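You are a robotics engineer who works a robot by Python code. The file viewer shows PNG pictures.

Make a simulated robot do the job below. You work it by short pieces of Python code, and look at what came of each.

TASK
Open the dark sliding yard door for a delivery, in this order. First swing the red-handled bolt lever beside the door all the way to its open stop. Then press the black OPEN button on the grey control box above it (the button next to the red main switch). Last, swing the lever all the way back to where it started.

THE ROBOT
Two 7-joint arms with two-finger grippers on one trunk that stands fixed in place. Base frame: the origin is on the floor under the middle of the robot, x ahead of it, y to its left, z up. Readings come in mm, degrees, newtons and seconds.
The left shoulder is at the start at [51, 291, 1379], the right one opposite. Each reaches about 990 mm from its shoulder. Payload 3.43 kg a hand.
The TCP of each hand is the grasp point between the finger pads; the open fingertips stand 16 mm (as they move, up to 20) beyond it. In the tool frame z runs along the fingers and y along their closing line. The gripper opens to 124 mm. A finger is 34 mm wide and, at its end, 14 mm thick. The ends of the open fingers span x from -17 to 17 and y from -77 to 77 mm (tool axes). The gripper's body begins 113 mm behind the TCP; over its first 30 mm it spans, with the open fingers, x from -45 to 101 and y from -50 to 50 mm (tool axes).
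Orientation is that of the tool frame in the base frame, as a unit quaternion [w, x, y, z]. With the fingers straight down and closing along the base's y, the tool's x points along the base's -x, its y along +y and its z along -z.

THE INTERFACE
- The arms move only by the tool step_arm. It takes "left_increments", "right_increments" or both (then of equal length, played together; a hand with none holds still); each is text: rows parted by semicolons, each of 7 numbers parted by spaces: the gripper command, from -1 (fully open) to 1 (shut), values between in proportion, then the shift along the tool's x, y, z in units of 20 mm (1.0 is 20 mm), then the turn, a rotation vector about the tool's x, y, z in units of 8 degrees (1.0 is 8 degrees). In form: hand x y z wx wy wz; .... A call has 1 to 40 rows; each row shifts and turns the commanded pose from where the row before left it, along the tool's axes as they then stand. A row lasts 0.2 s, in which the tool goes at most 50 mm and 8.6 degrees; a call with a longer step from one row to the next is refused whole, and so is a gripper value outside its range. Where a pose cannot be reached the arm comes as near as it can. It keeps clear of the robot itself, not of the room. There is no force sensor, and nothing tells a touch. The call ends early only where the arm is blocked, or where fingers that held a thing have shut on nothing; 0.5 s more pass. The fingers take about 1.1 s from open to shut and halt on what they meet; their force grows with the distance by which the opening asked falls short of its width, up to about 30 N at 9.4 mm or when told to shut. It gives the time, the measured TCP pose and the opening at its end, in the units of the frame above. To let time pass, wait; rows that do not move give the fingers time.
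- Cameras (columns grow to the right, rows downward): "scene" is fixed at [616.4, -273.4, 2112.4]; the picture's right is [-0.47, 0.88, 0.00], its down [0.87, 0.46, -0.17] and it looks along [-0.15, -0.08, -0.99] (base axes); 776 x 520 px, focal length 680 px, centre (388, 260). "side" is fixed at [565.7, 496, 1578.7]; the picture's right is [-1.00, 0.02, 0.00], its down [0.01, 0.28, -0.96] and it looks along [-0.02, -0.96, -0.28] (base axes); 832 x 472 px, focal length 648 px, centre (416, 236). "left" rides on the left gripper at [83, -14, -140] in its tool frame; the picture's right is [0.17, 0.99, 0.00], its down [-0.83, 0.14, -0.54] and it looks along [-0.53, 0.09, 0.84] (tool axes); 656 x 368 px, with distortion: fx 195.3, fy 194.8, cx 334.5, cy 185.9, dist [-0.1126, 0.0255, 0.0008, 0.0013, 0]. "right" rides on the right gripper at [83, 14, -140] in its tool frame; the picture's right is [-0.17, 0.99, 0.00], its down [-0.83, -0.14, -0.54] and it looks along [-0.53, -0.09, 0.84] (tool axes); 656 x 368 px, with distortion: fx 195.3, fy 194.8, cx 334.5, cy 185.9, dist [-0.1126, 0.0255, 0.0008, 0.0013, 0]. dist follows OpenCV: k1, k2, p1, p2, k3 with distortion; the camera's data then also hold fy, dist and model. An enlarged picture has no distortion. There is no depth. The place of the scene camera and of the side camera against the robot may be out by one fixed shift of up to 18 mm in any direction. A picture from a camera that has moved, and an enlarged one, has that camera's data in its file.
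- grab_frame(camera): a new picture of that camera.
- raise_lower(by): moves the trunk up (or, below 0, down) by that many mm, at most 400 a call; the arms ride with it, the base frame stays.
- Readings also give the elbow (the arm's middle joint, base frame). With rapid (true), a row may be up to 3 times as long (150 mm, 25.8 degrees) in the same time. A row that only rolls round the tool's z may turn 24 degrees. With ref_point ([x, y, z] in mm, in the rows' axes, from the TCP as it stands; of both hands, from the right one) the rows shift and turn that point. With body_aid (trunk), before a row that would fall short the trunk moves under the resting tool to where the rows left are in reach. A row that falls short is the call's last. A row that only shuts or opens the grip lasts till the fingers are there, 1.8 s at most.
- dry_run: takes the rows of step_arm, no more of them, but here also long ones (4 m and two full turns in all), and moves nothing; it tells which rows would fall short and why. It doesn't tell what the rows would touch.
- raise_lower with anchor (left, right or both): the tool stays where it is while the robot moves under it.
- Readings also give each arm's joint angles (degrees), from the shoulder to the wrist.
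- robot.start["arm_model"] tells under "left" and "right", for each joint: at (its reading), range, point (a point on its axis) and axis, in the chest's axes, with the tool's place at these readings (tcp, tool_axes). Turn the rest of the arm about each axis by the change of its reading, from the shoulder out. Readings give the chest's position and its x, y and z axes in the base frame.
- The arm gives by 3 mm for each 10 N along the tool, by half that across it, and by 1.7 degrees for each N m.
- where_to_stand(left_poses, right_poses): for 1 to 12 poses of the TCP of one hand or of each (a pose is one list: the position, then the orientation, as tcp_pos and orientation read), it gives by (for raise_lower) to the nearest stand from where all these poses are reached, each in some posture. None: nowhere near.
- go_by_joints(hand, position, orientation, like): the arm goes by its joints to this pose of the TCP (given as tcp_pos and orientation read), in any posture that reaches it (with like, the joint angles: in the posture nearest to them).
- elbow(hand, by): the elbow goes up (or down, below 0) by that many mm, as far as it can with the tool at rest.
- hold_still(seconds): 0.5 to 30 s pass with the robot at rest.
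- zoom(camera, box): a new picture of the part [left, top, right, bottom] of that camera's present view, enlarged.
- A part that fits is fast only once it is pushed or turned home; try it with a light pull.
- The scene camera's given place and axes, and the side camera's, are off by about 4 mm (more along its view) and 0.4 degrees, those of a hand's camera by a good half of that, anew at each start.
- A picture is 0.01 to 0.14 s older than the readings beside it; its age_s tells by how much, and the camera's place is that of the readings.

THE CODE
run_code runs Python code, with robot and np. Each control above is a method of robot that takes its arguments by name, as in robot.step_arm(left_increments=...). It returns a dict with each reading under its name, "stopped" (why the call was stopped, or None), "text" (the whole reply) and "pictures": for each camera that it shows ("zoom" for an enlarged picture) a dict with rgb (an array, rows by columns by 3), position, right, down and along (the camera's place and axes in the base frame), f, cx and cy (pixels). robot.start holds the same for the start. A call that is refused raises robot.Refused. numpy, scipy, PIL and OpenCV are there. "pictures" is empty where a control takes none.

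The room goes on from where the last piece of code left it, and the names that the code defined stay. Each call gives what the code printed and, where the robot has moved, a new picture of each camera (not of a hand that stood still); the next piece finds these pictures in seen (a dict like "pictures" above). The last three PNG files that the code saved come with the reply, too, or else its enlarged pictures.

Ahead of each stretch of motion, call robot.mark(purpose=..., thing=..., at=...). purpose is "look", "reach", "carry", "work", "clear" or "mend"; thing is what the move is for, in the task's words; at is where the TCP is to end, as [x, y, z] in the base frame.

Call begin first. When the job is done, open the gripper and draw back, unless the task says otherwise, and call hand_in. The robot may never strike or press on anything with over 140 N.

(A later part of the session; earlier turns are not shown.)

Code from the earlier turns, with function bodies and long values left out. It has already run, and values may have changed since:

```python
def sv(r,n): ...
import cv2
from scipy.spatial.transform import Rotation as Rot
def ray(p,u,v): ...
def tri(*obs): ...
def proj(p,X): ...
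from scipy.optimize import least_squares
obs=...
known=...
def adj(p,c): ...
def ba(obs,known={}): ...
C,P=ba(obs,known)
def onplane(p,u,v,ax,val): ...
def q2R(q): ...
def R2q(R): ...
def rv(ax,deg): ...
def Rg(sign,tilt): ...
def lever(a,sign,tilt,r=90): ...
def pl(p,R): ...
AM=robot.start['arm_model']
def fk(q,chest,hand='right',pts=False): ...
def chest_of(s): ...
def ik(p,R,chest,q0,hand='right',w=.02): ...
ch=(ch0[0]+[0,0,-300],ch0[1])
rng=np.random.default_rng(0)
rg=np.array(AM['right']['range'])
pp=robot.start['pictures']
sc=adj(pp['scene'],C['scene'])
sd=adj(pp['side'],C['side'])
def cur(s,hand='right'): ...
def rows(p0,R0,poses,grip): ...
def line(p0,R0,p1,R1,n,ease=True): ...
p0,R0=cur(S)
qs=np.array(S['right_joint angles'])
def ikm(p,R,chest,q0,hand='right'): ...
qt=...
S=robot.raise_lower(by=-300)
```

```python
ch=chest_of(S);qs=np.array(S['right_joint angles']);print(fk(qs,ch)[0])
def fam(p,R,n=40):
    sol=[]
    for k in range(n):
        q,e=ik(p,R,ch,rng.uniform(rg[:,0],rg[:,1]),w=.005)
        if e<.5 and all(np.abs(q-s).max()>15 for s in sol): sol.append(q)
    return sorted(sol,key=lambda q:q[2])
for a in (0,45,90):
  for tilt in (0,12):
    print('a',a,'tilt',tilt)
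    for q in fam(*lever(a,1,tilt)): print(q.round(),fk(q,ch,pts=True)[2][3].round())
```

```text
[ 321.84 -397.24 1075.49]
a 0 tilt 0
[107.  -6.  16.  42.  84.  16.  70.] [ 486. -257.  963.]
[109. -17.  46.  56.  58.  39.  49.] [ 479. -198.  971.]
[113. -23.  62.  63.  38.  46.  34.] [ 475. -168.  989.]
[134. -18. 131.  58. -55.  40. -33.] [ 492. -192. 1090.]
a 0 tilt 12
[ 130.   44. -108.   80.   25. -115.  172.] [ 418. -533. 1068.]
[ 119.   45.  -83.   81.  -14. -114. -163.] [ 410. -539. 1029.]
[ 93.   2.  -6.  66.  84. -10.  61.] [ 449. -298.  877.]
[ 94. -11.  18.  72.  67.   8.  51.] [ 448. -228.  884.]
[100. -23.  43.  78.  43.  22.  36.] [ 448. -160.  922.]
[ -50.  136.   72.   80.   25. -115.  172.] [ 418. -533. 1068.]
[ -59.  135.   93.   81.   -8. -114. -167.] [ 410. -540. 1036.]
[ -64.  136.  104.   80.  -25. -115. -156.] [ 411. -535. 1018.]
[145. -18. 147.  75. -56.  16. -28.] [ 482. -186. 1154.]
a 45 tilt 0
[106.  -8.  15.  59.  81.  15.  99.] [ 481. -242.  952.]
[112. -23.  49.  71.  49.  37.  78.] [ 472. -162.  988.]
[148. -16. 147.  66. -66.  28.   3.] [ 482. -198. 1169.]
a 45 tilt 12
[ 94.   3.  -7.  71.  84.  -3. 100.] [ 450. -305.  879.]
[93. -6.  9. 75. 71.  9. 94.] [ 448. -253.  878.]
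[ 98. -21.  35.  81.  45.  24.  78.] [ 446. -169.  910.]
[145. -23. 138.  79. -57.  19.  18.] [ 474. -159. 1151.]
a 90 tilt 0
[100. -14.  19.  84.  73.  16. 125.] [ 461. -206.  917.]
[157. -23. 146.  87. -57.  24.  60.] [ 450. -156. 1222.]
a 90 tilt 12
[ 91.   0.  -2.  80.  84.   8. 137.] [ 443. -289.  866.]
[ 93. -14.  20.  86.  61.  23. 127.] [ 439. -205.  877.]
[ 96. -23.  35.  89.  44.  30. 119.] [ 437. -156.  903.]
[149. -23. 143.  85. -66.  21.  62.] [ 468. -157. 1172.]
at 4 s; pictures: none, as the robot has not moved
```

```python
TILT=10
pg,Rgr=lever(0,1,TILT);ppre=pg-90*Rgr[:,2]
qt,e=ikm(ppre,Rgr,ch,np.array([95,-15,20,70,70,10,50.]));print(ppre,qt,e)
for t in np.linspace(0,1,11):
    T,Ro,pts=fk(qs+(qt-qs)*t,ch,pts=True);print(round(t,1),T.round(),Ro[:,2],pts[3].round(),pts[5].round())
from scipy.special import comb
def bez(cp,t):
    n=len(cp)-1;return sum(comb(n,i)*t**i*(1-t)**(n-i)*cp[i] for i in range(n+1))
p0,R0=cur(S);N=20
def path_res(x):
    cp=[qs,*x.reshape(-1,7),qt];Q=[bez(cp,t) for t in np.linspace(0,1,N+1)];F=[fk(q,ch,pts=True) for q in Q];r=[]
    for i in range(N):
        r+=list(Q[i+1]-Q[i])+list(.45*(F[i+1][0]-F[i][0]))+list(1.0*np.degrees(cv2.Rodrigues(F[i][1].T@F[i+1][1])[0].ravel()))
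    for q,(T,Ro,pts) in zip(Q[1:-1],F[1:-1]):
        m=np.minimum(q-rg[:,0],rg[:,1]-q)
        r+=list(np.maximum(0,8-m))+[.5*max(0,-510-T[1]),.3*max(0,-500-pts[5][1])]
    return np.array(r)
x0=np.array([qs+(qt-qs)*t for t in(.2,.4,.6,.8)]).ravel()
so=least_squares(path_res,x0,max_nfev=30);cp=[qs,*so.x.reshape(-1,7),qt]
for t in np.linspace(0,1,15):
    q=bez(cp,t);T,Ro,pts=fk(q,ch,pts=True);print(round(t,2),q.round(),T.round(),Ro[:,2],Ro[:,0],pts[3].round(),pts[4].round(),pts[5].round())
```

```text
[ 748.67 -508.87  997.4 ] [ 93.75 -20.95  17.52  74.22  70.68  18.5   48.93] 0.012896999754784609
0.0 [ 322. -397. 1075.] [-0. -0. -1.] [  63. -550. 1356.] [ 322. -397. 1321.]
0.1 [ 392. -344. 1112.] [ 0.23  0.4  -0.89] [  74. -617. 1276.] [ 337. -443. 1330.]
0.2 [ 440. -311. 1194.] [ 0.36  0.75 -0.56] [ 101. -660. 1186.] [ 352. -494. 1332.]
0.3 [ 462. -323. 1298.] [ 0.37  0.92 -0.09] [ 143. -675. 1093.] [ 372. -549. 1320.]
0.4 [ 466. -387. 1388.] [0.27 0.87 0.4 ] [ 197. -661. 1006.] [ 400. -601. 1289.]
0.5 [ 468. -491. 1432.] [0.11 0.6  0.79] [ 259. -620.  933.] [ 442. -638. 1238.]
0.6 [ 490. -605. 1413.] [-0.04  0.17  0.99] [ 320. -554.  879.] [ 500. -646. 1172.]
0.7 [ 540. -688. 1335.] [-0.11 -0.3   0.95] [ 375. -468.  849.] [ 567. -614. 1103.]
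0.8 [ 614. -706. 1219.] [-0.08 -0.69  0.72] [ 415. -369.  842.] [ 634. -536. 1043.]
0.9 [ 693. -645. 1097.] [ 0.03 -0.93  0.37] [ 436. -264.  857.] [ 686. -417. 1006.]
1.0 [ 749. -509.  997.] [ 0.17 -0.98  0.  ] [ 432. -161.  891.] [ 706. -268.  997.]
0.0 [ 56. 135.  27. 136. -79.  62. 147.] [ 322. -397. 1075.] [-0. -0. -1.] [-1. -0.  0.] [  63. -550. 1356.] [ 263. -358. 1359.] [ 322. -397. 1321.]
0.07 [ 55. 125.  27. 134. -76.  53. 145.] [ 376. -393. 1069.] [ 0.16  0.15 -0.98] [-0.98 -0.08 -0.18] [  81. -598. 1305.] [ 273. -404. 1351.] [ 336. -428. 1308.]
0.14 [ 53. 114.  29. 132. -73.  41. 143.] [ 433. -386. 1061.] [ 0.33  0.27 -0.91] [-0.92 -0.11 -0.37] [ 106. -635. 1248.] [ 288. -443. 1328.] [ 353. -453. 1283.]
0.21 [ 49. 103.  31. 132. -69.  30. 139.] [ 489. -378. 1053.] [ 0.47  0.4  -0.79] [-0.83 -0.09 -0.55] [ 129. -661. 1180.] [ 307. -481. 1292.] [ 372. -475. 1246.]
0.29 [ 45.  91.  32. 131. -64.  19. 133.] [ 539. -370. 1047.] [ 0.6   0.51 -0.62] [-0.71 -0.01 -0.7 ] [ 143. -674. 1103.] [ 326. -517. 1239.] [ 391. -494. 1198.]
0.36 [ 41.  79.  31. 130. -56.   9. 125.] [ 581. -368. 1042.] [ 0.71  0.58 -0.4 ] [-0.57  0.13 -0.81] [ 149. -670. 1019.] [ 342. -545. 1172.] [ 407. -509. 1141.]
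0.43 [ 39.  66.  28. 128. -45.   2. 116.] [ 617. -374. 1038.] [ 0.8   0.58 -0.16] [-0.41  0.31 -0.86] [ 147. -647.  932.] [ 356. -560. 1091.] [ 422. -516. 1078.]
0.5 [ 38.  52.  23. 126. -33.  -2. 105.] [ 647. -388. 1033.] [0.86 0.5  0.08] [-0.22  0.51 -0.83] [ 145. -603.  851.] [ 369. -554. 1006.] [ 437. -511. 1013.]
0.57 [ 39.  39.  18. 123. -20.  -4.  93.] [ 673. -408. 1028.] [0.89 0.34 0.31] [-0.01  0.69 -0.72] [ 150. -539.  783.] [ 386. -522.  925.] [ 455. -491.  953.]
0.64 [ 42.  25.  12. 118.  -6.  -3.  82.] [ 695. -432. 1021.] [0.87 0.1  0.48] [ 0.21  0.8  -0.56] [ 168. -461.  734.] [ 413. -466.  863.] [ 481. -457.  904.]
0.71 [ 47.  13.   8. 113.   9.   0.  72.] [ 713. -456. 1014.] [ 0.8  -0.19  0.57] [ 0.44  0.82 -0.35] [ 203. -378.  710.] [ 452. -395.  831.] [ 516. -410.  876.]
0.79 [ 55.   1.   5. 106.  25.   5.  63.] [ 728. -475. 1008.] [ 0.68 -0.48  0.56] [ 0.65  0.74 -0.16] [ 253. -299.  714.] [ 502. -320.  833.] [ 561. -359.  872.]
0.86 [65. -9.  5. 98. 40. 11. 56.] [ 740. -490. 1004.] [ 0.53 -0.72  0.45] [ 0.81  0.58 -0.02] [ 312. -233.  747.] [ 559. -256.  869.] [ 611. -313.  894.]
0.93 [ 78. -16.   9.  88.  55.  15.  52.] [ 747. -501. 1001.] [ 0.35 -0.9   0.26] [0.93 0.38 0.04] [ 374. -185.  806.] [ 619. -213.  932.] [ 661. -281.  937.]
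1.0 [ 94. -21.  18.  74.  71.  18.  49.] [ 749. -509.  997.] [ 0.17 -0.98  0.  ] [ 0.98  0.17 -0.  ] [ 432. -161.  891.] [ 676. -195. 1017.] [ 706. -268.  997.]
at 4 s; pictures: none, as the robot has not moved
```

```python
ts=np.linspace(0,1,201);F=[fk(bez(cp,t),ch) for t in ts]
cost=np.r_[0,np.cumsum([max(np.linalg.norm(F[i+1][0]-F[i][0])/40,np.degrees(np.linalg.norm(cv2.Rodrigues(F[i][1].T@F[i+1][1])[0]))/8,np.abs(bez(cp,ts[i+1])-bez(cp,ts[i])).max()/9) for i in range(200)])]
n=int(np.ceil(cost[-1]));print(n)
tt=np.interp(np.linspace(0,cost[-1],n+1)[1:],cost,ts)
def orth(R): return Rot.from_matrix(R).as_matrix()
way=[(fk(bez(cp,t),ch)[0],orth(fk(bez(cp,t),ch)[1])) for t in tt];way[-1]=(ppre,Rgr)
print(robot.dry_run(right_increments=rows(p0,R0,way,0))['text'])
ex=[(pg,Rgr)]+[lever(a,1,TILT) for a in (25,50,75,100)]
print(robot.dry_run(right_increments=rows(p0,R0,way+ex,0))['text'])
```

```text
29
every row is in reach
every row is in reach
at 4 s; pictures: scene, side
```

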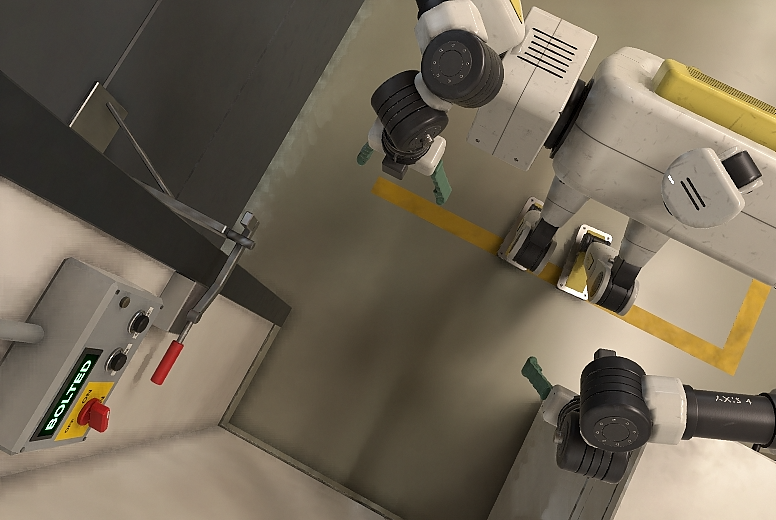

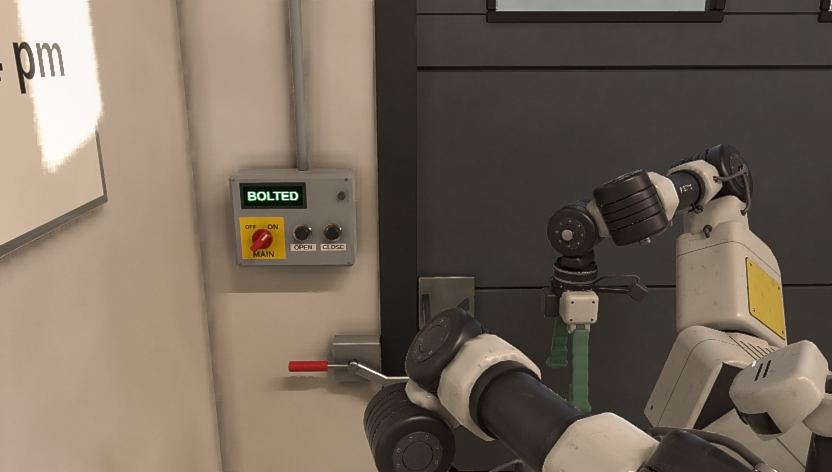

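```python
OB=[np.array([485,-591,1010.]),np.array([485,-591,965.]),np.array([528,-573,990.])]
def path_res2(x):
    r=list(path_res(x));cp=[qs,*x.reshape(-1,7),qt]
    for t in np.linspace(0,1,N+1)[1:-1]:
        T,Ro,pts=fk(bez(cp,t),ch,pts=True)
        r+=[.6*max(0,155-np.linalg.norm(pts[j]-o)) for j in(4,5,6) for o in OB]
    return np.array(r)
so=least_squares(path_res2,so.x,max_nfev=30);cp=[qs,*so.x.reshape(-1,7),qt]
for t in np.linspace(0,1,15):
    q=bez(cp,t);T,Ro,pts=fk(q,ch,pts=True);print(round(t,2),q.round(),T.round(),Ro[:,2],pts[3].round(),pts[4].round(),pts[5].round(),round(min(np.linalg.norm(pts[j]-o) for j in(4,5,6) for o in OB)))
F=[fk(bez(cp,t),ch) for t in ts]
cost=np.r_[0,np.cumsum([max(np.linalg.norm(F[i+1][0]-F[i][0])/40,np.degrees(np.linalg.norm(cv2.Rodrigues(F[i][1].T@F[i+1][1])[0]))/8,np.abs(bez(cp,ts[i+1])-bez(cp,ts[i])).max()/9) for i in range(200)])]
n=int(np.ceil(cost[-1]));print(n)
tt=np.interp(np.linspace(0,cost[-1],n+1)[1:],cost,ts)
way=[(fk(bez(cp,t),ch)[0],orth(fk(bez(cp,t),ch)[1])) for t in tt];way[-1]=(ppre,Rgr)
print(robot.dry_run(right_increments=rows(p0,R0,way+ex,0))['text'])
```

```text
0.0 [ 56. 135.  27. 136. -79.  62. 147.] [ 322. -397. 1075.] [-0. -0. -1.] [  63. -550. 1356.] [ 263. -358. 1359.] [ 322. -397. 1321.] 360
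0.07 [ 55. 123.  30. 134. -77.  53. 146.] [ 374. -388. 1070.] [ 0.17  0.16 -0.97] [  86. -605. 1296.] [ 269. -405. 1351.] [ 333. -428. 1308.] 331
0.14 [ 51. 109.  35. 134. -76.  42. 144.] [ 427. -375. 1061.] [ 0.34  0.32 -0.88] [ 115. -649. 1219.] [ 277. -449. 1322.] [ 344. -454. 1278.] 295
0.21 [ 47.  94.  40. 135. -73.  29. 140.] [ 477. -362. 1053.] [ 0.5   0.47 -0.73] [ 137. -672. 1127.] [ 286. -490. 1272.] [ 354. -477. 1231.] 251
0.29 [ 42.  80.  42. 137. -68.  17. 134.] [ 519. -353. 1046.] [ 0.64  0.57 -0.51] [ 145. -672. 1029.] [ 295. -522. 1206.] [ 362. -492. 1172.] 206
0.36 [ 38.  65.  40. 138. -60.   6. 126.] [ 552. -350. 1042.] [ 0.75  0.6  -0.27] [ 140. -648.  934.] [ 303. -539. 1129.] [ 368. -497. 1108.] 169
0.43 [ 35.  52.  36. 138. -49.  -3. 115.] [ 579. -354. 1038.] [ 0.83  0.56 -0.03] [ 128. -604.  852.] [ 311. -538. 1048.] [ 376. -491. 1046.] 150
0.5 [ 34.  39.  30. 136. -36.  -8. 104.] [ 603. -367. 1036.] [0.88 0.44 0.18] [ 120. -543.  785.] [ 323. -517.  971.] [ 387. -474.  990.] 150
0.57 [ 35.  26.  23. 133. -22. -10.  91.] [ 627. -388. 1032.] [0.9  0.25 0.36] [ 123. -473.  736.] [ 343. -477.  905.] [ 407. -449.  943.] 158
0.64 [ 38.  15.  15. 128.  -6.  -9.  80.] [ 653. -414. 1025.] [0.87 0.01 0.49] [ 145. -398.  706.] [ 376. -421.  858.] [ 439. -416.  906.] 172
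0.71 [ 44.   5.   9. 121.   9.  -4.  69.] [ 680. -442. 1017.] [ 0.8  -0.26  0.54] [ 186. -326.  698.] [ 423. -357.  836.] [ 484. -377.  884.] 196
0.79 [ 53.  -5.   6. 112.  25.   2.  61.] [ 705. -466. 1009.] [ 0.68 -0.53  0.51] [ 242. -262.  711.] [ 483. -295.  844.] [ 539. -337.  883.] 227
0.86 [ 64. -12.   6. 101.  40.   9.  55.] [ 726. -485. 1004.] [ 0.52 -0.75  0.41] [ 308. -211.  749.] [ 549. -243.  880.] [ 599. -301.  903.] 259
0.93 [ 78. -18.  10.  89.  55.  16.  51.] [ 741. -500. 1002.] [ 0.34 -0.91  0.24] [ 374. -176.  809.] [ 616. -209.  939.] [ 657. -277.  942.] 289
1.0 [ 94. -21.  18.  74.  71.  18.  49.] [ 749. -509.  997.] [ 0.17 -0.98  0.  ] [ 432. -161.  891.] [ 676. -195. 1017.] [ 706. -268.  997.] 314
29
every row is in reach
at 4 s; pictures: scene, side
```

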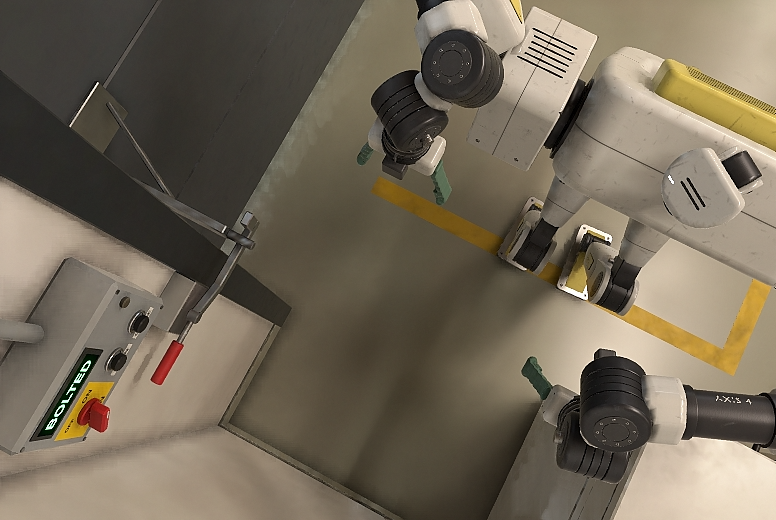

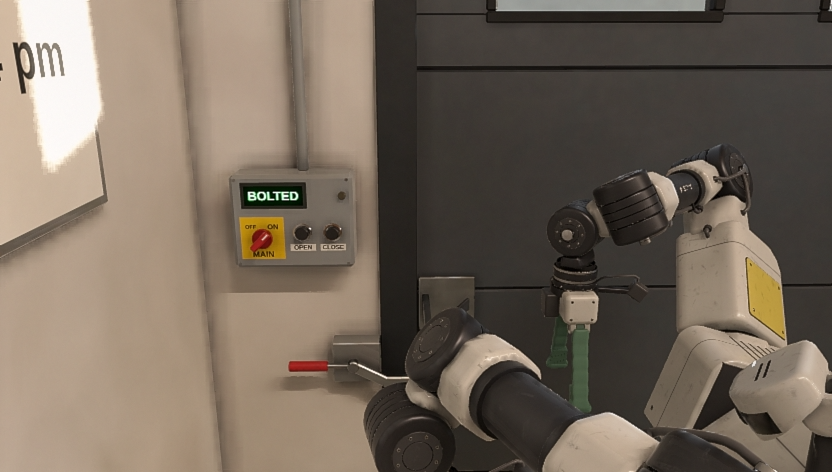

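```python
robot.mark(purpose='reach',thing='red-handled bolt lever',at=[float(v) for v in ppre])
S=robot.step_arm(right_increments=rows(p0,R0,way,0));print(S['text'])
h1=robot.grab_frame(camera='right')['pictures']['right']
for k in('tip','root','piv','blkTL','blkTR','pin','open'):print(k,proj(h1,P[k]))
```

```text
clock: 11.2
left_tcp_pos: [493.9, -12.6, 1000.4]
left_orientation: [-0.161, 0.0, 0.987, -0.001]
left_width: 123.9
left_joint angles: [168.7, -4.6, -107.7, 78.7, -83.4, 61.1, 167.2]
left_elbow: [418.6, 231.3, 1313.1]
right_tcp_pos: [748.4, -509.6, 994.9]
right_orientation: [0.705, 0.704, 0.062, 0.06]
right_width: 61.7
right_joint angles: [92.6, -12.6, 2.2, 69.7, 83.9, 7.1, 55.8]
right_elbow: [441.4, -205.5, 878.2]
right joints allow a turn about the tool's z of: [100.0, -220.0]
trunk travel left (down, up): [-227.0, 364.0]
chest position: [102.8, 1.2, 1089.2]
chest axes: [[0.7761, 0.0001, -0.6306], [-0.0001, 1.0, 0.0], [0.6306, 0.0001, 0.7761]]
tip [333.97 116.3 ]
root [342.58 172.79]
piv [347.69 208.13]
blkTL [372.22 173.07]
blkTR [376.01 225.47]
pin [355.31 291.25]
open [572.24 124.36]
at 11 s; pictures: scene, right, side
```

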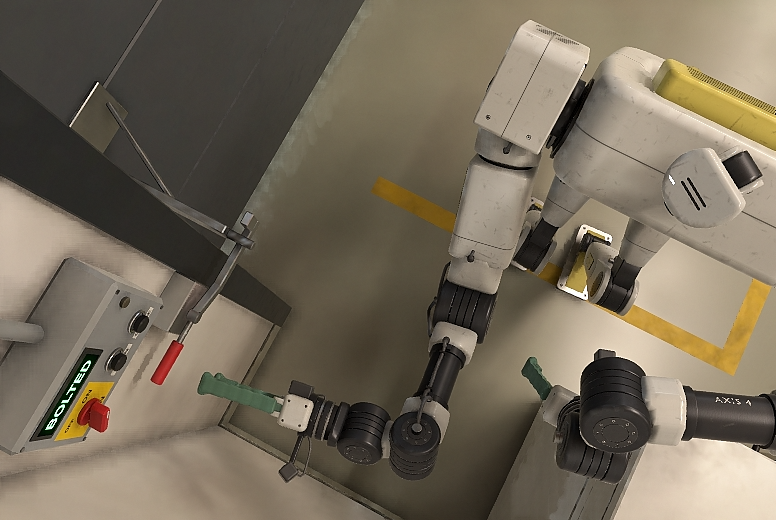

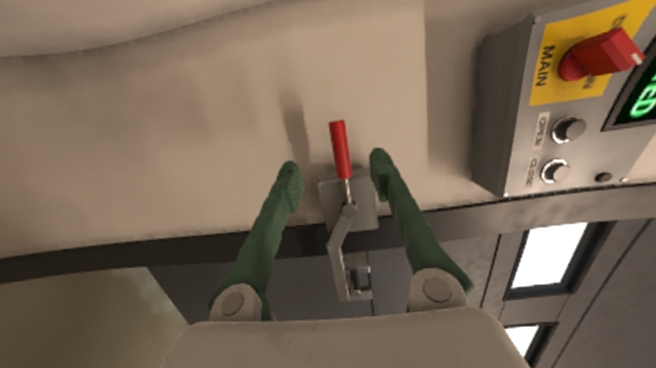

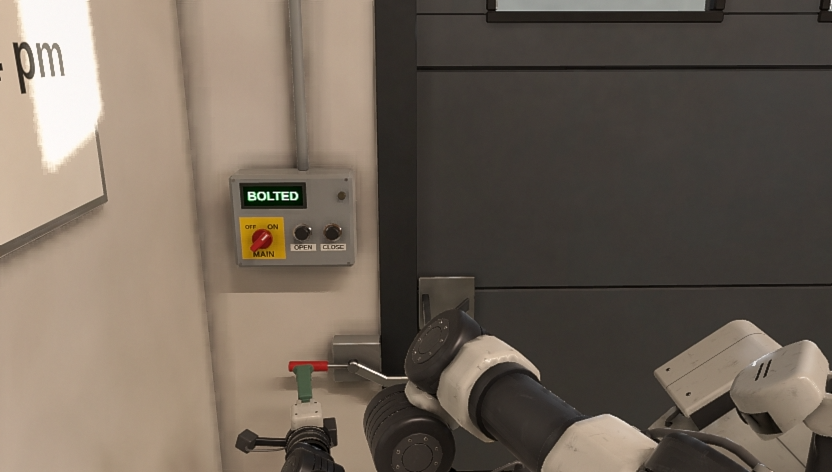

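```python
za=sv(robot.zoom(camera='right',box=[260,110,440,240]),'za.png')
zb=sv(robot.zoom(camera='right',box=[490,95,640,205]),'zb.png')
zc=sv(robot.zoom(camera='scene',box=[130,300,290,420]),'zc.png')
for k in('tip','root','piv','blkTL','blkTR'):print(k,proj(za,P[k]))
for k in('open','close','lamp','sBR','sTR'):print(k,proj(zb,P[k]))
p,R=cur(S)
for s in(1,-1):print('finger',proj(adj(zc,C['scene']),p+R@[0,s*38,19]))
```

```text
za.png {'position': array([ 805.3, -357.1, 1007.2]), 'right': array([-0.16, -0.03,  0.99]), 'down': array([-0.91,  0.39, -0.14]), 'along': array([-0.38, -0.92, -0.09]), 'f': 533.7, 'cx': 282.2, 'cy': 218.7, 'age_s': 0.033} (373, 656, 3)
zb.png {'position': array([ 805.3, -357.1, 1007.2]), 'right': array([-0.16, -0.03,  0.99]), 'down': array([-0.91,  0.39, -0.14]), 'along': array([-0.38, -0.92, -0.09]), 'f': 581.2, 'cx': -424.8, 'cy': 309.5, 'age_s': 0.033} (373, 656, 3)
zc.png {'position': array([ 616.4, -273.4, 2112.4]), 'right': array([-0.47,  0.88,  0.  ]), 'down': array([ 0.87,  0.46, -0.17]), 'along': array([-0.15, -0.08, -0.99]), 'f': 2946.0, 'cx': 1159.3, 'cy': -173.3, 'age_s': 0.059} (520, 776, 3)
tip [280.62  25.05]
root [304.28 182.75]
piv [318.28 279.7 ]
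blkTL [385.68 183.38]
blkTR [396.58 328.03]
open [377.91  99.63]
close [325.82 248.89]
lamp [477.33 263.2 ]
sBR [122.19 322.65]
sTR [536.85 271.44]
finger [348.44 341.07]
finger [402.29 341.5 ]
at 11 s; pictures: za.png, zb.png, zc.png
```

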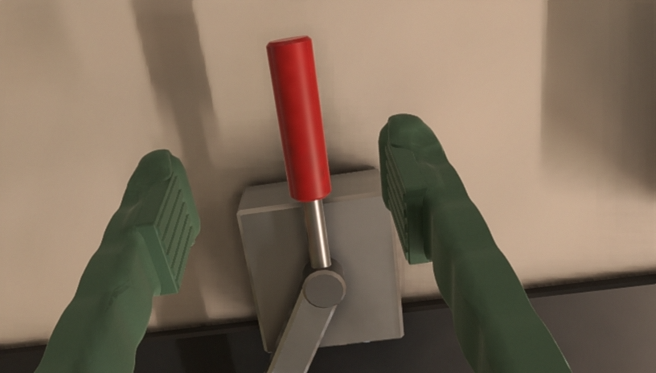

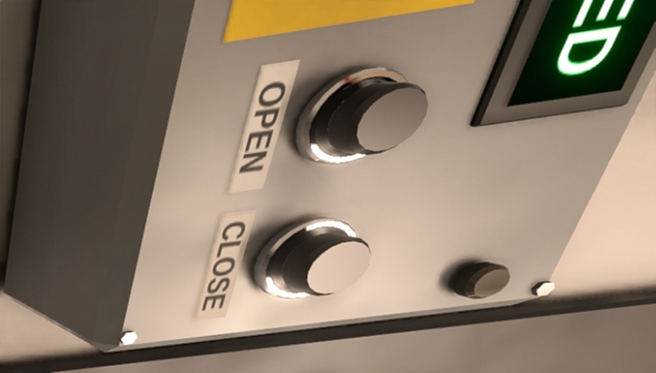

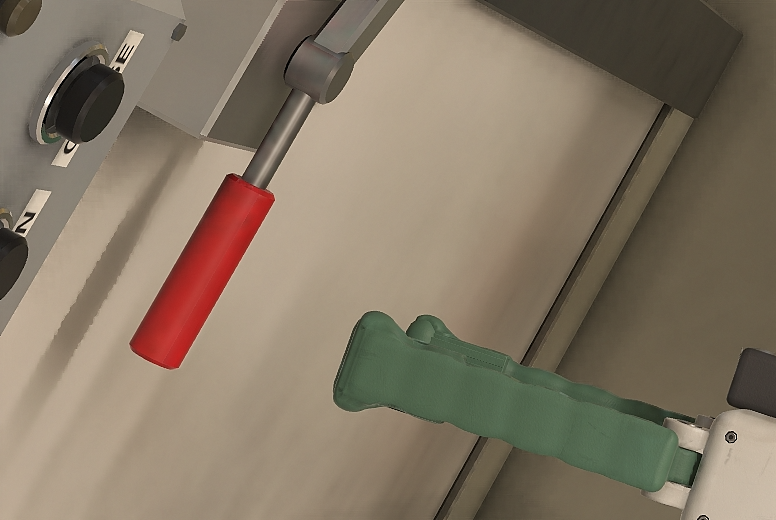

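```python
for k,(p_,u,v) in dict(tip=(za,289,40),root=(za,311,194),piv=(za,324,289),blkTR=(za,403,335),open=(zb,393,117),close=(zb,339,266),lamp=(zb,492,281),sBR=(zb,130,338),sTR=(zb,544,289)).items(): obs[k].append(('right',p_,u,v))
zd=sv(robot.zoom(camera='side',box=[265,330,395,410]),'zd.png')
known['rf3']=(p+R@[0,38,19],[('scene',zc,346,360)])
C,P=ba(obs,known)
print(proj(adj(zd,C['side']),p+R@[0,44,15]))
```

```text
zd.png {'position': array([ 565.7,  496. , 1578.7]), 'right': array([-1.  ,  0.02,  0.  ]), 'down': array([ 0.01,  0.28, -0.96]), 'along': array([-0.02, -0.96, -0.28]), 'f': 3825.6, 'cx': 923.4, 'cy': -554.6, 'age_s': 0.073} (472, 832, 3)
cost 23.049791942526536
{'side': array([-7.43,  9.67,  2.22, -0.12, -0.21,  0.14]), 'scene': array([ 4.11,  7.33, 16.8 ,  0.49, -0.09,  0.15]), 'right': array([ 0.72, -0.74,  0.85, -0.04, -0.11, -0.24]), 'left': array([-0.8 , -1.26, -0.35,  0.03, -0.08,  0.27])}
tip [ 788.75 -595.78 1000.68] [0.75 1.91 1.41]
root [ 718.17 -596.4  1000.23] [0.74 1.78 1.37]
piv [ 669.88 -589.3   999.86] [0.76 1.68 1.35]
pin [ 524.94 -572.6   992.44] [0.83 1.74 1.62]
open [ 747.7  -567.66 1264.5 ] [0.98 1.47 1.17]
close [ 695.82 -567.74 1264.45] [0.92 1.44 1.15]
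lamp [ 678.01 -574.58 1329.08] [1.   1.43 1.13]
sTR [ 669.77 -577.61 1355.41] [1.04 1.51 1.17]
sBR [ 670.07 -578.09 1207.37] [0.84 1.45 1.15]
sBL [ 859.01 -579.33 1207.01] [1.21 2.   1.4 ]
sTL [ 858.4  -578.21 1355.62] [1.89 4.34 1.57]
blkTL [ 707.67 -608.33 1039.69] [0.88 1.86 1.57]
blkTR [ 621.06 -610.67 1038.59] [0.77 1.64 1.3 ]
[255.04 210.82]
at 11 s; pictures: zd.png
```

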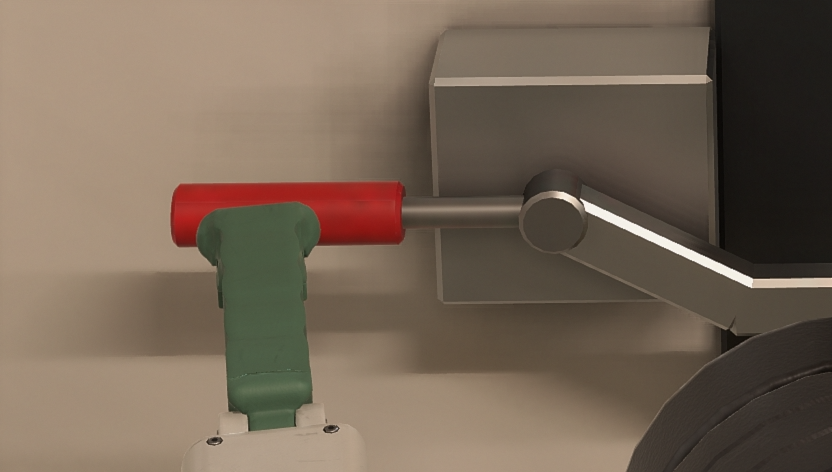

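```python
PIV=np.array([670,-596,1000.]);RAD=92
pg,Rgr=lever(0,1,TILT,RAD);p0,R0=cur(S)
robot.mark(purpose='reach',thing='red-handled bolt lever',at=[float(v) for v in pg])
S=robot.step_arm(right_increments=rows(p0,R0,line(p0,R0,pg,Rgr,6),[0,0,-0.0,.1,.2,.25]));print(S['text']);print(pg,R2q(Rgr))
zc=sv(robot.zoom(camera='scene',box=[130,300,290,420]),'zc.png')
za=sv(robot.zoom(camera='right',box=[250,100,430,270]),'za.png')
```

```text
clock: 12.9
left_tcp_pos: [494.1, -12.9, 1000.3]
left_orientation: [-0.161, 0.001, 0.987, -0.001]
left_width: 123.9
left_joint angles: [168.9, -4.6, -107.7, 78.6, -83.5, 61.1, 167.1]
left_elbow: [416.2, 229.6, 1312.0]
right_tcp_pos: [762.9, -596.3, 1000.2]
right_orientation: [0.703, 0.706, 0.061, 0.06]
right_width: 46.9
right_joint angles: [95.4, -8.9, 14.1, 68.5, 72.0, 7.5, 53.7]
right_elbow: [452.8, -236.5, 886.8]
right joints allow a turn about the tool's z of: [110.0, -230.0]
trunk travel left (down, up): [-227.0, 364.0]
chest position: [103.3, 1.2, 1088.4]
chest axes: [[0.7755, 0.0, -0.6314], [0.0, 1.0, 0.0], [0.6314, 0.0, 0.7755]]
[ 762. -596. 1000.] [0.7044160264027587, 0.7044160264027587, 0.061628416716219346, 0.061628416716219346]
zc.png {'position': array([ 616.4, -273.4, 2112.4]), 'right': array([-0.47,  0.88,  0.  ]), 'down': array([ 0.87,  0.46, -0.17]), 'along': array([-0.15, -0.08, -0.99]), 'f': 2946.0, 'cx': 1159.3, 'cy': -173.3, 'age_s': 0.116} (520, 776, 3)
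za.png {'position': array([ 818.6, -445.8, 1013.6]), 'right': array([-0.16, -0.03,  0.99]), 'down': array([-0.91,  0.39, -0.14]), 'along': array([-0.38, -0.92, -0.09]), 'f': 407.8, 'cx': 315.9, 'cy': 188.7, 'age_s': 0.023} (373, 656, 3)
at 13 s; pictures: scene, right, side, zc.png, za.png
```

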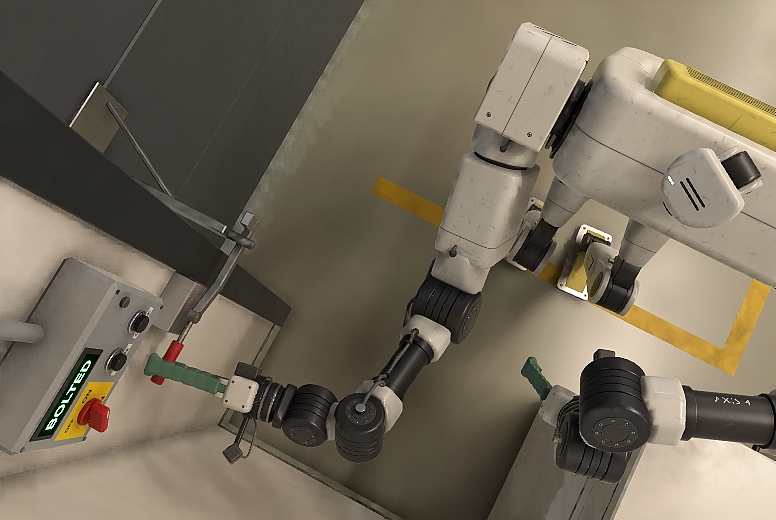

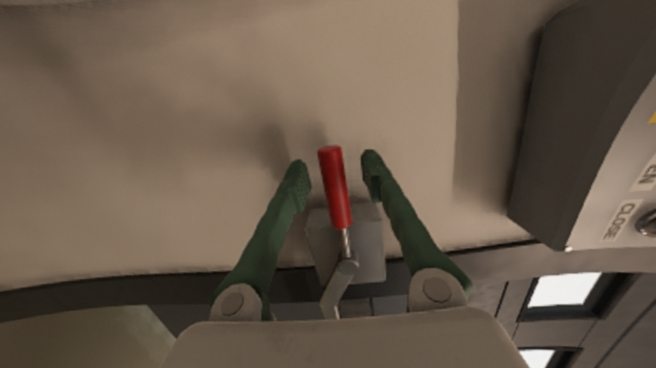

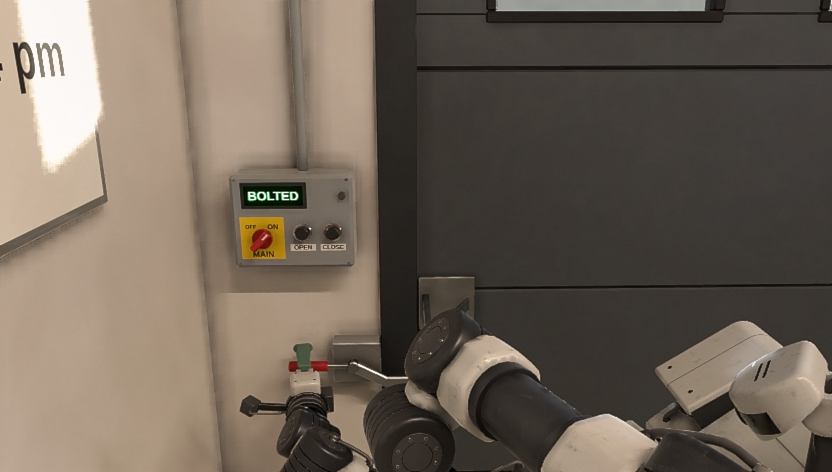

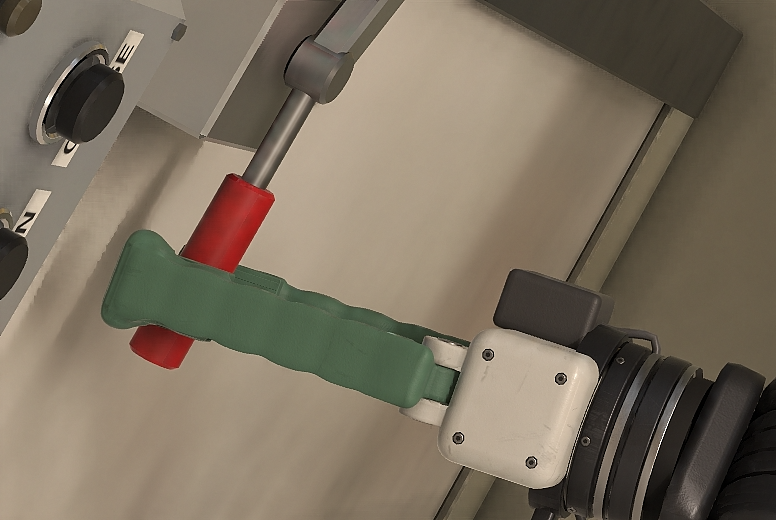

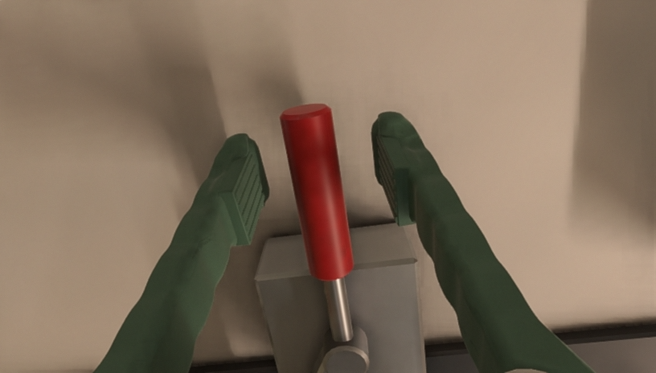

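```python
def state(S):
    p,R=cur(S);d=p-PIV;a=np.degrees(np.arctan2(d[2],d[0]));ar=np.degrees(np.arctan2(-R[0,1],R[2,1]))
    return dict(a=round(a,1),roll=round(ar,1),r=round(np.hypot(d[0],d[2]),1),y=round(p[1],1),w=S['right_width'],stop=S['stopped'])
robot.mark(purpose='work',thing='red-handled bolt lever',at=[float(v) for v in lever(30,1,TILT,RAD)[0]])
S=robot.step_arm(right_increments='1 0 0 0 0 0 0');print(state(S))
if 14<S['right_width']<23:
    p0,R0=cur(S);RAD=state(S)['r']
    S=robot.step_arm(right_increments=rows(p0,R0,[lever(a,1,TILT,RAD) for a in(2,5,9,13,17,21,25,28,30)],1));print(state(S));print(S['text'])
zd=sv(robot.zoom(camera='side',box=[220,160,480,440]),'zd.png')
```

```text
{'a': np.float64(1.2), 'roll': np.float64(-0.1), 'r': np.float64(91.2), 'y': np.float64(-597.5), 'w': 14.3, 'stop': None}
{'a': np.float64(29.3), 'roll': np.float64(30.0), 'r': np.float64(92.0), 'y': np.float64(-598.6), 'w': 14.3, 'stop': None}
clock: 15.9
left_tcp_pos: [494.1, -13.1, 1000.9]
left_orientation: [-0.161, 0.0, 0.987, -0.001]
left_width: 123.9
left_joint angles: [168.9, -4.7, -107.7, 78.6, -83.5, 61.2, 167.1]
left_elbow: [416.2, 229.6, 1312.0]
right_tcp_pos: [750.2, -598.6, 1045.0]
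right_orientation: [0.696, 0.665, -0.123, 0.242]
right_width: 14.3
right_joint angles: [96.1, -10.8, 17.1, 73.1, 66.6, 13.2, 77.3]
right_elbow: [453.8, -225.5, 895.8]
right joints allow a turn about the tool's z of: [90.0, -260.0]
trunk travel left (down, up): [-227.0, 364.0]
chest position: [103.3, -1.3, 1088.8]
chest axes: [[0.7751, 0.0005, -0.6318], [0.0, 1.0, 0.0008], [0.6318, -0.0006, 0.7751]]
zd.png {'position': array([ 565.7,  496. , 1578.7]), 'right': array([-1.  ,  0.02,  0.  ]), 'down': array([ 0.01,  0.28, -0.96]), 'along': array([-0.02, -0.96, -0.28]), 'f': 1093.0, 'cx': 527.3, 'cy': 128.1, 'age_s': 0.076} (472, 832, 3)
at 16 s; pictures: scene, right, side, zd.png
```

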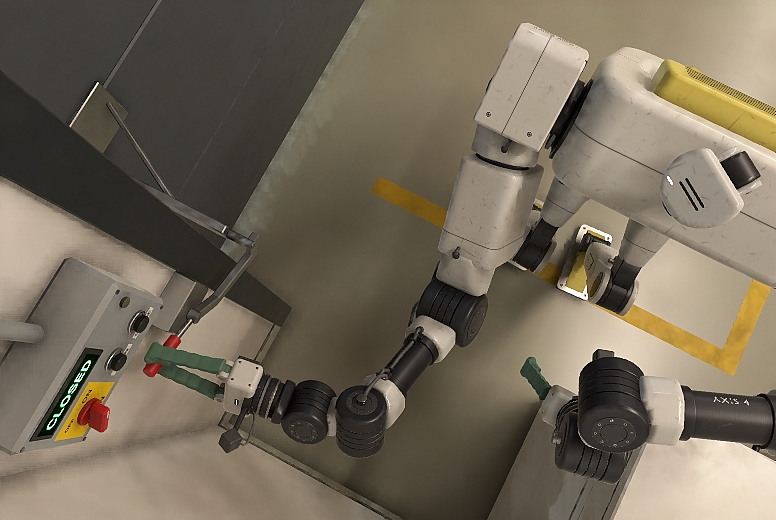

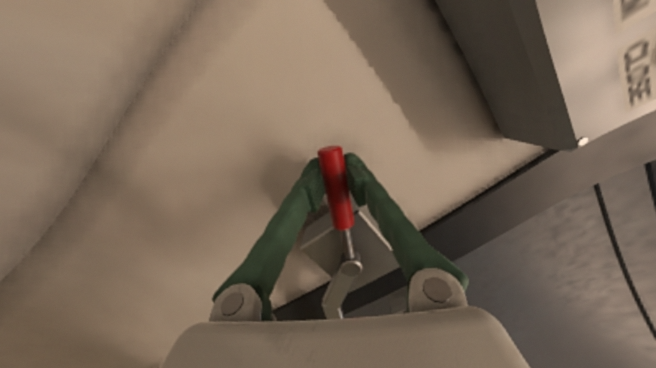

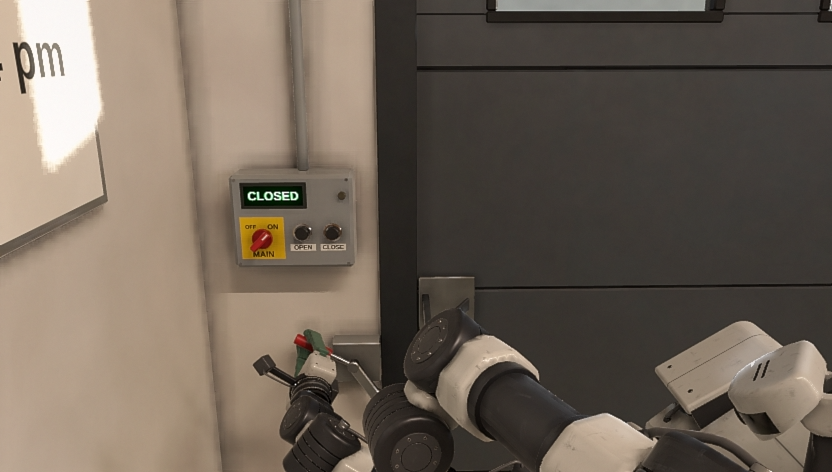

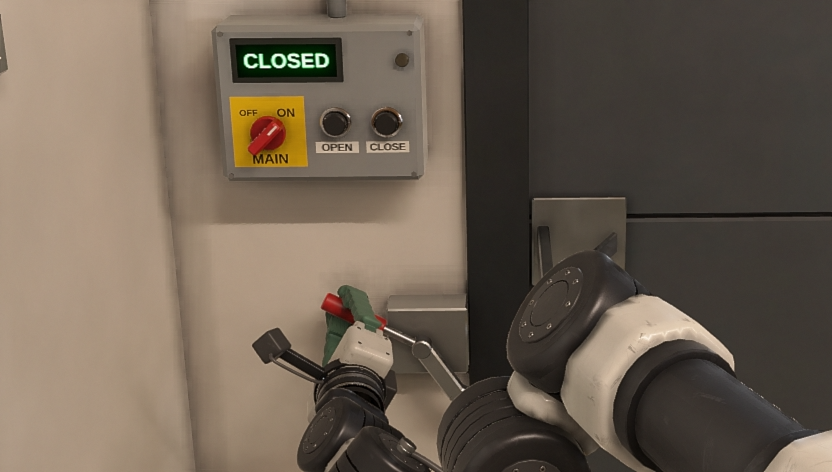

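```python
robot.mark(purpose='work',thing='red-handled bolt lever',at=[float(v) for v in lever(75,1,TILT,RAD)[0]])
acmd=30;prev=state(S)['a']
while acmd<100:
    S=robot.step_arm(right_increments=rows(*lever(acmd,1,TILT,RAD),[lever(acmd+d,1,TILT,RAD) for d in(4,8)],1));acmd+=8
    st=state(S);print(acmd,{k:(float(v) if k!='stop' else v) for k,v in st.items()},S['chest position'])
    if st['stop'] or st['a']-prev<6.3 or acmd-st['a']>3 or st['w']>16 or abs(st['r']-RAD)>5:break
    prev=st['a']
print(S['text'])
zd=sv(robot.zoom(camera='side',box=[265,290,415,410]),'zd.png')
```

```text
38 {'a': 36.0, 'roll': 37.9, 'r': 91.8, 'y': -598.9, 'w': 14.3, 'stop': None} [103.2, -1.2, 1088.8]
46 {'a': 44.5, 'roll': 46.2, 'r': 92.8, 'y': -597.1, 'w': 14.3, 'stop': None} [103.5, 0.1, 1090.1]
54 {'a': 52.9, 'roll': 54.1, 'r': 92.9, 'y': -598.4, 'w': 14.3, 'stop': None} [103.6, 0.3, 1090.0]
62 {'a': 61.2, 'roll': 62.1, 'r': 92.4, 'y': -599.1, 'w': 14.3, 'stop': None} [103.5, 0.3, 1090.0]
70 {'a': 69.3, 'roll': 70.1, 'r': 91.3, 'y': -597.6, 'w': 14.3, 'stop': None} [103.4, 0.6, 1090.0]
78 {'a': 77.8, 'roll': 78.1, 'r': 91.8, 'y': -599.9, 'w': 14.1, 'stop': None} [103.5, -0.6, 1088.3]
86 {'a': 79.3, 'roll': 84.4, 'r': 92.0, 'y': -598.8, 'w': 15.2, 'stop': None} [105.0, -1.2, 1087.0]
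clock: 21.2
left_tcp_pos: [495.9, -13.1, 999.8]
left_orientation: [-0.162, 0.0, 0.987, -0.001]
left_width: 123.9
left_joint angles: [168.9, -4.7, -107.7, 78.5, -83.5, 61.2, 167.0]
left_elbow: [418.9, 229.3, 1312.4]
right_tcp_pos: [687.0, -598.8, 1090.4]
right_orientation: [0.558, 0.485, -0.425, 0.522]
right_width: 15.2
right_joint angles: [94.0, -13.4, 17.8, 85.4, 64.0, 19.3, 121.5]
right_elbow: [444.4, -210.5, 884.3]
right joints allow a turn about the tool's z of: [50.0, -300.0]
trunk travel left (down, up): [-227.0, 364.0]
chest position: [105.0, -1.2, 1087.0]
chest axes: [[0.7741, 0.0005, -0.6331], [0.0, 1.0, 0.0008], [0.6331, -0.0006, 0.7741]]
zd.png {'position': array([ 565.7,  496. , 1578.7]), 'right': array([-1.  ,  0.02,  0.  ]), 'down': array([ 0.01,  0.28, -0.96]), 'along': array([-0.02, -0.96, -0.28]), 'f': 2550.4, 'cx': 714.9, 'cy': -212.4, 'age_s': 0.065} (472, 832, 3)
at 21 s; pictures: scene, right, side, zd.png
```

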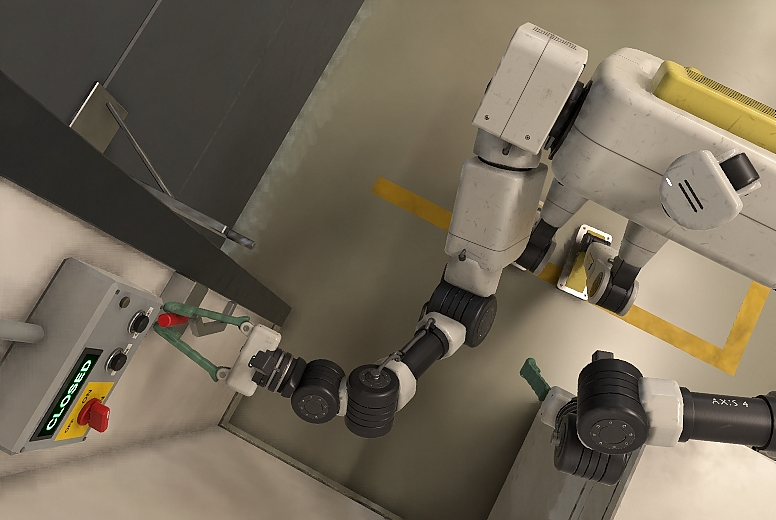

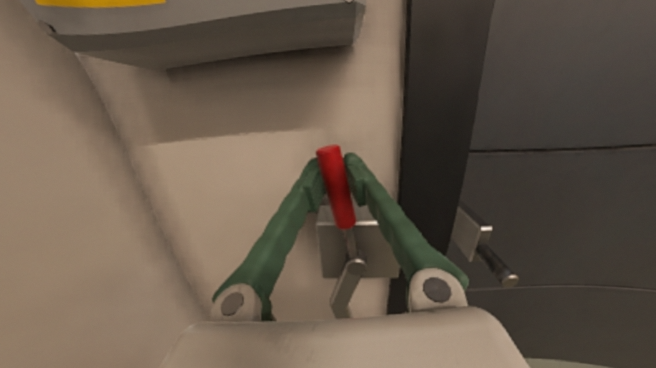

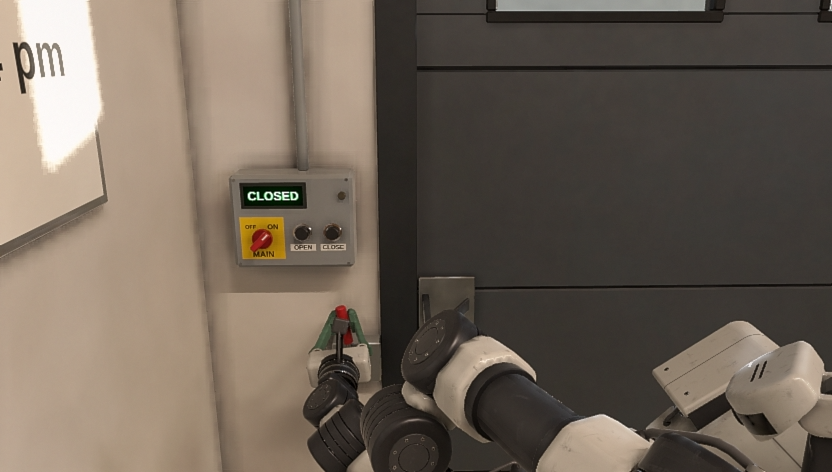

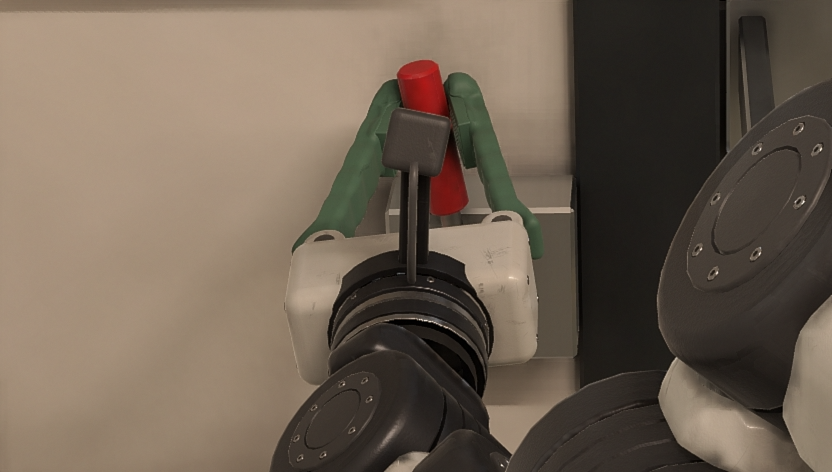

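```python
robot.mark(purpose='clear',thing='red-handled bolt lever',at=[float(v) for v in lever(82,1,TILT,RAD)[0]])
S=robot.step_arm(right_increments=rows(*lever(86,1,TILT,RAD),[lever(a,1,TILT,RAD) for a in(86,85.5,84,82)],0.1));print(state(S));print(S['text'])
zd=sv(robot.zoom(camera='side',box=[265,290,415,410]),'zd.png')
za=sv(robot.zoom(camera='right',box=[250,120,430,310]),'za.png')
```

```text
{'a': np.float64(81.6), 'roll': np.float64(82.2), 'r': np.float64(91.5), 'y': np.float64(-594.7), 'w': 55.3, 'stop': None}
clock: 23.0
left_tcp_pos: [493.6, -13.2, 999.9]
left_orientation: [-0.163, 0.001, 0.987, -0.001]
left_width: 123.9
left_joint angles: [168.9, -4.8, -107.8, 78.4, -83.6, 61.4, 166.9]
left_elbow: [419.3, 228.2, 1314.2]
right_tcp_pos: [683.4, -594.7, 1090.5]
right_orientation: [0.57, 0.492, -0.416, 0.51]
right_width: 55.3
right_joint angles: [93.7, -13.4, 17.5, 85.2, 64.5, 19.7, 119.6]
right_elbow: [443.1, -211.7, 882.4]
right joints allow a turn about the tool's z of: [50.0, -300.0]
trunk travel left (down, up): [-227.0, 364.0]
chest position: [103.7, 0.1, 1088.0]
chest axes: [[0.7753, 0.0, -0.6316], [0.0, 1.0, 0.0], [0.6316, 0.0, 0.7753]]
zd.png {'position': array([ 565.7,  496. , 1578.7]), 'right': array([-1.  ,  0.02,  0.  ]), 'down': array([ 0.01,  0.28, -0.96]), 'along': array([-0.02, -0.96, -0.28]), 'f': 2550.4, 'cx': 714.9, 'cy': -212.4, 'age_s': 0.057} (472, 832, 3)
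za.png {'position': array([ 677.6, -444.8, 1147. ]), 'right': array([-1.  , -0.03, -0.03]), 'down': array([ 0.01,  0.39, -0.92]), 'along': array([ 0.04, -0.92, -0.39]), 'f': 360.8, 'cx': 317.3, 'cy': 126.9, 'age_s': 0.05} (373, 656, 3)
at 23 s; pictures: scene, right, side, zd.png, za.png
```

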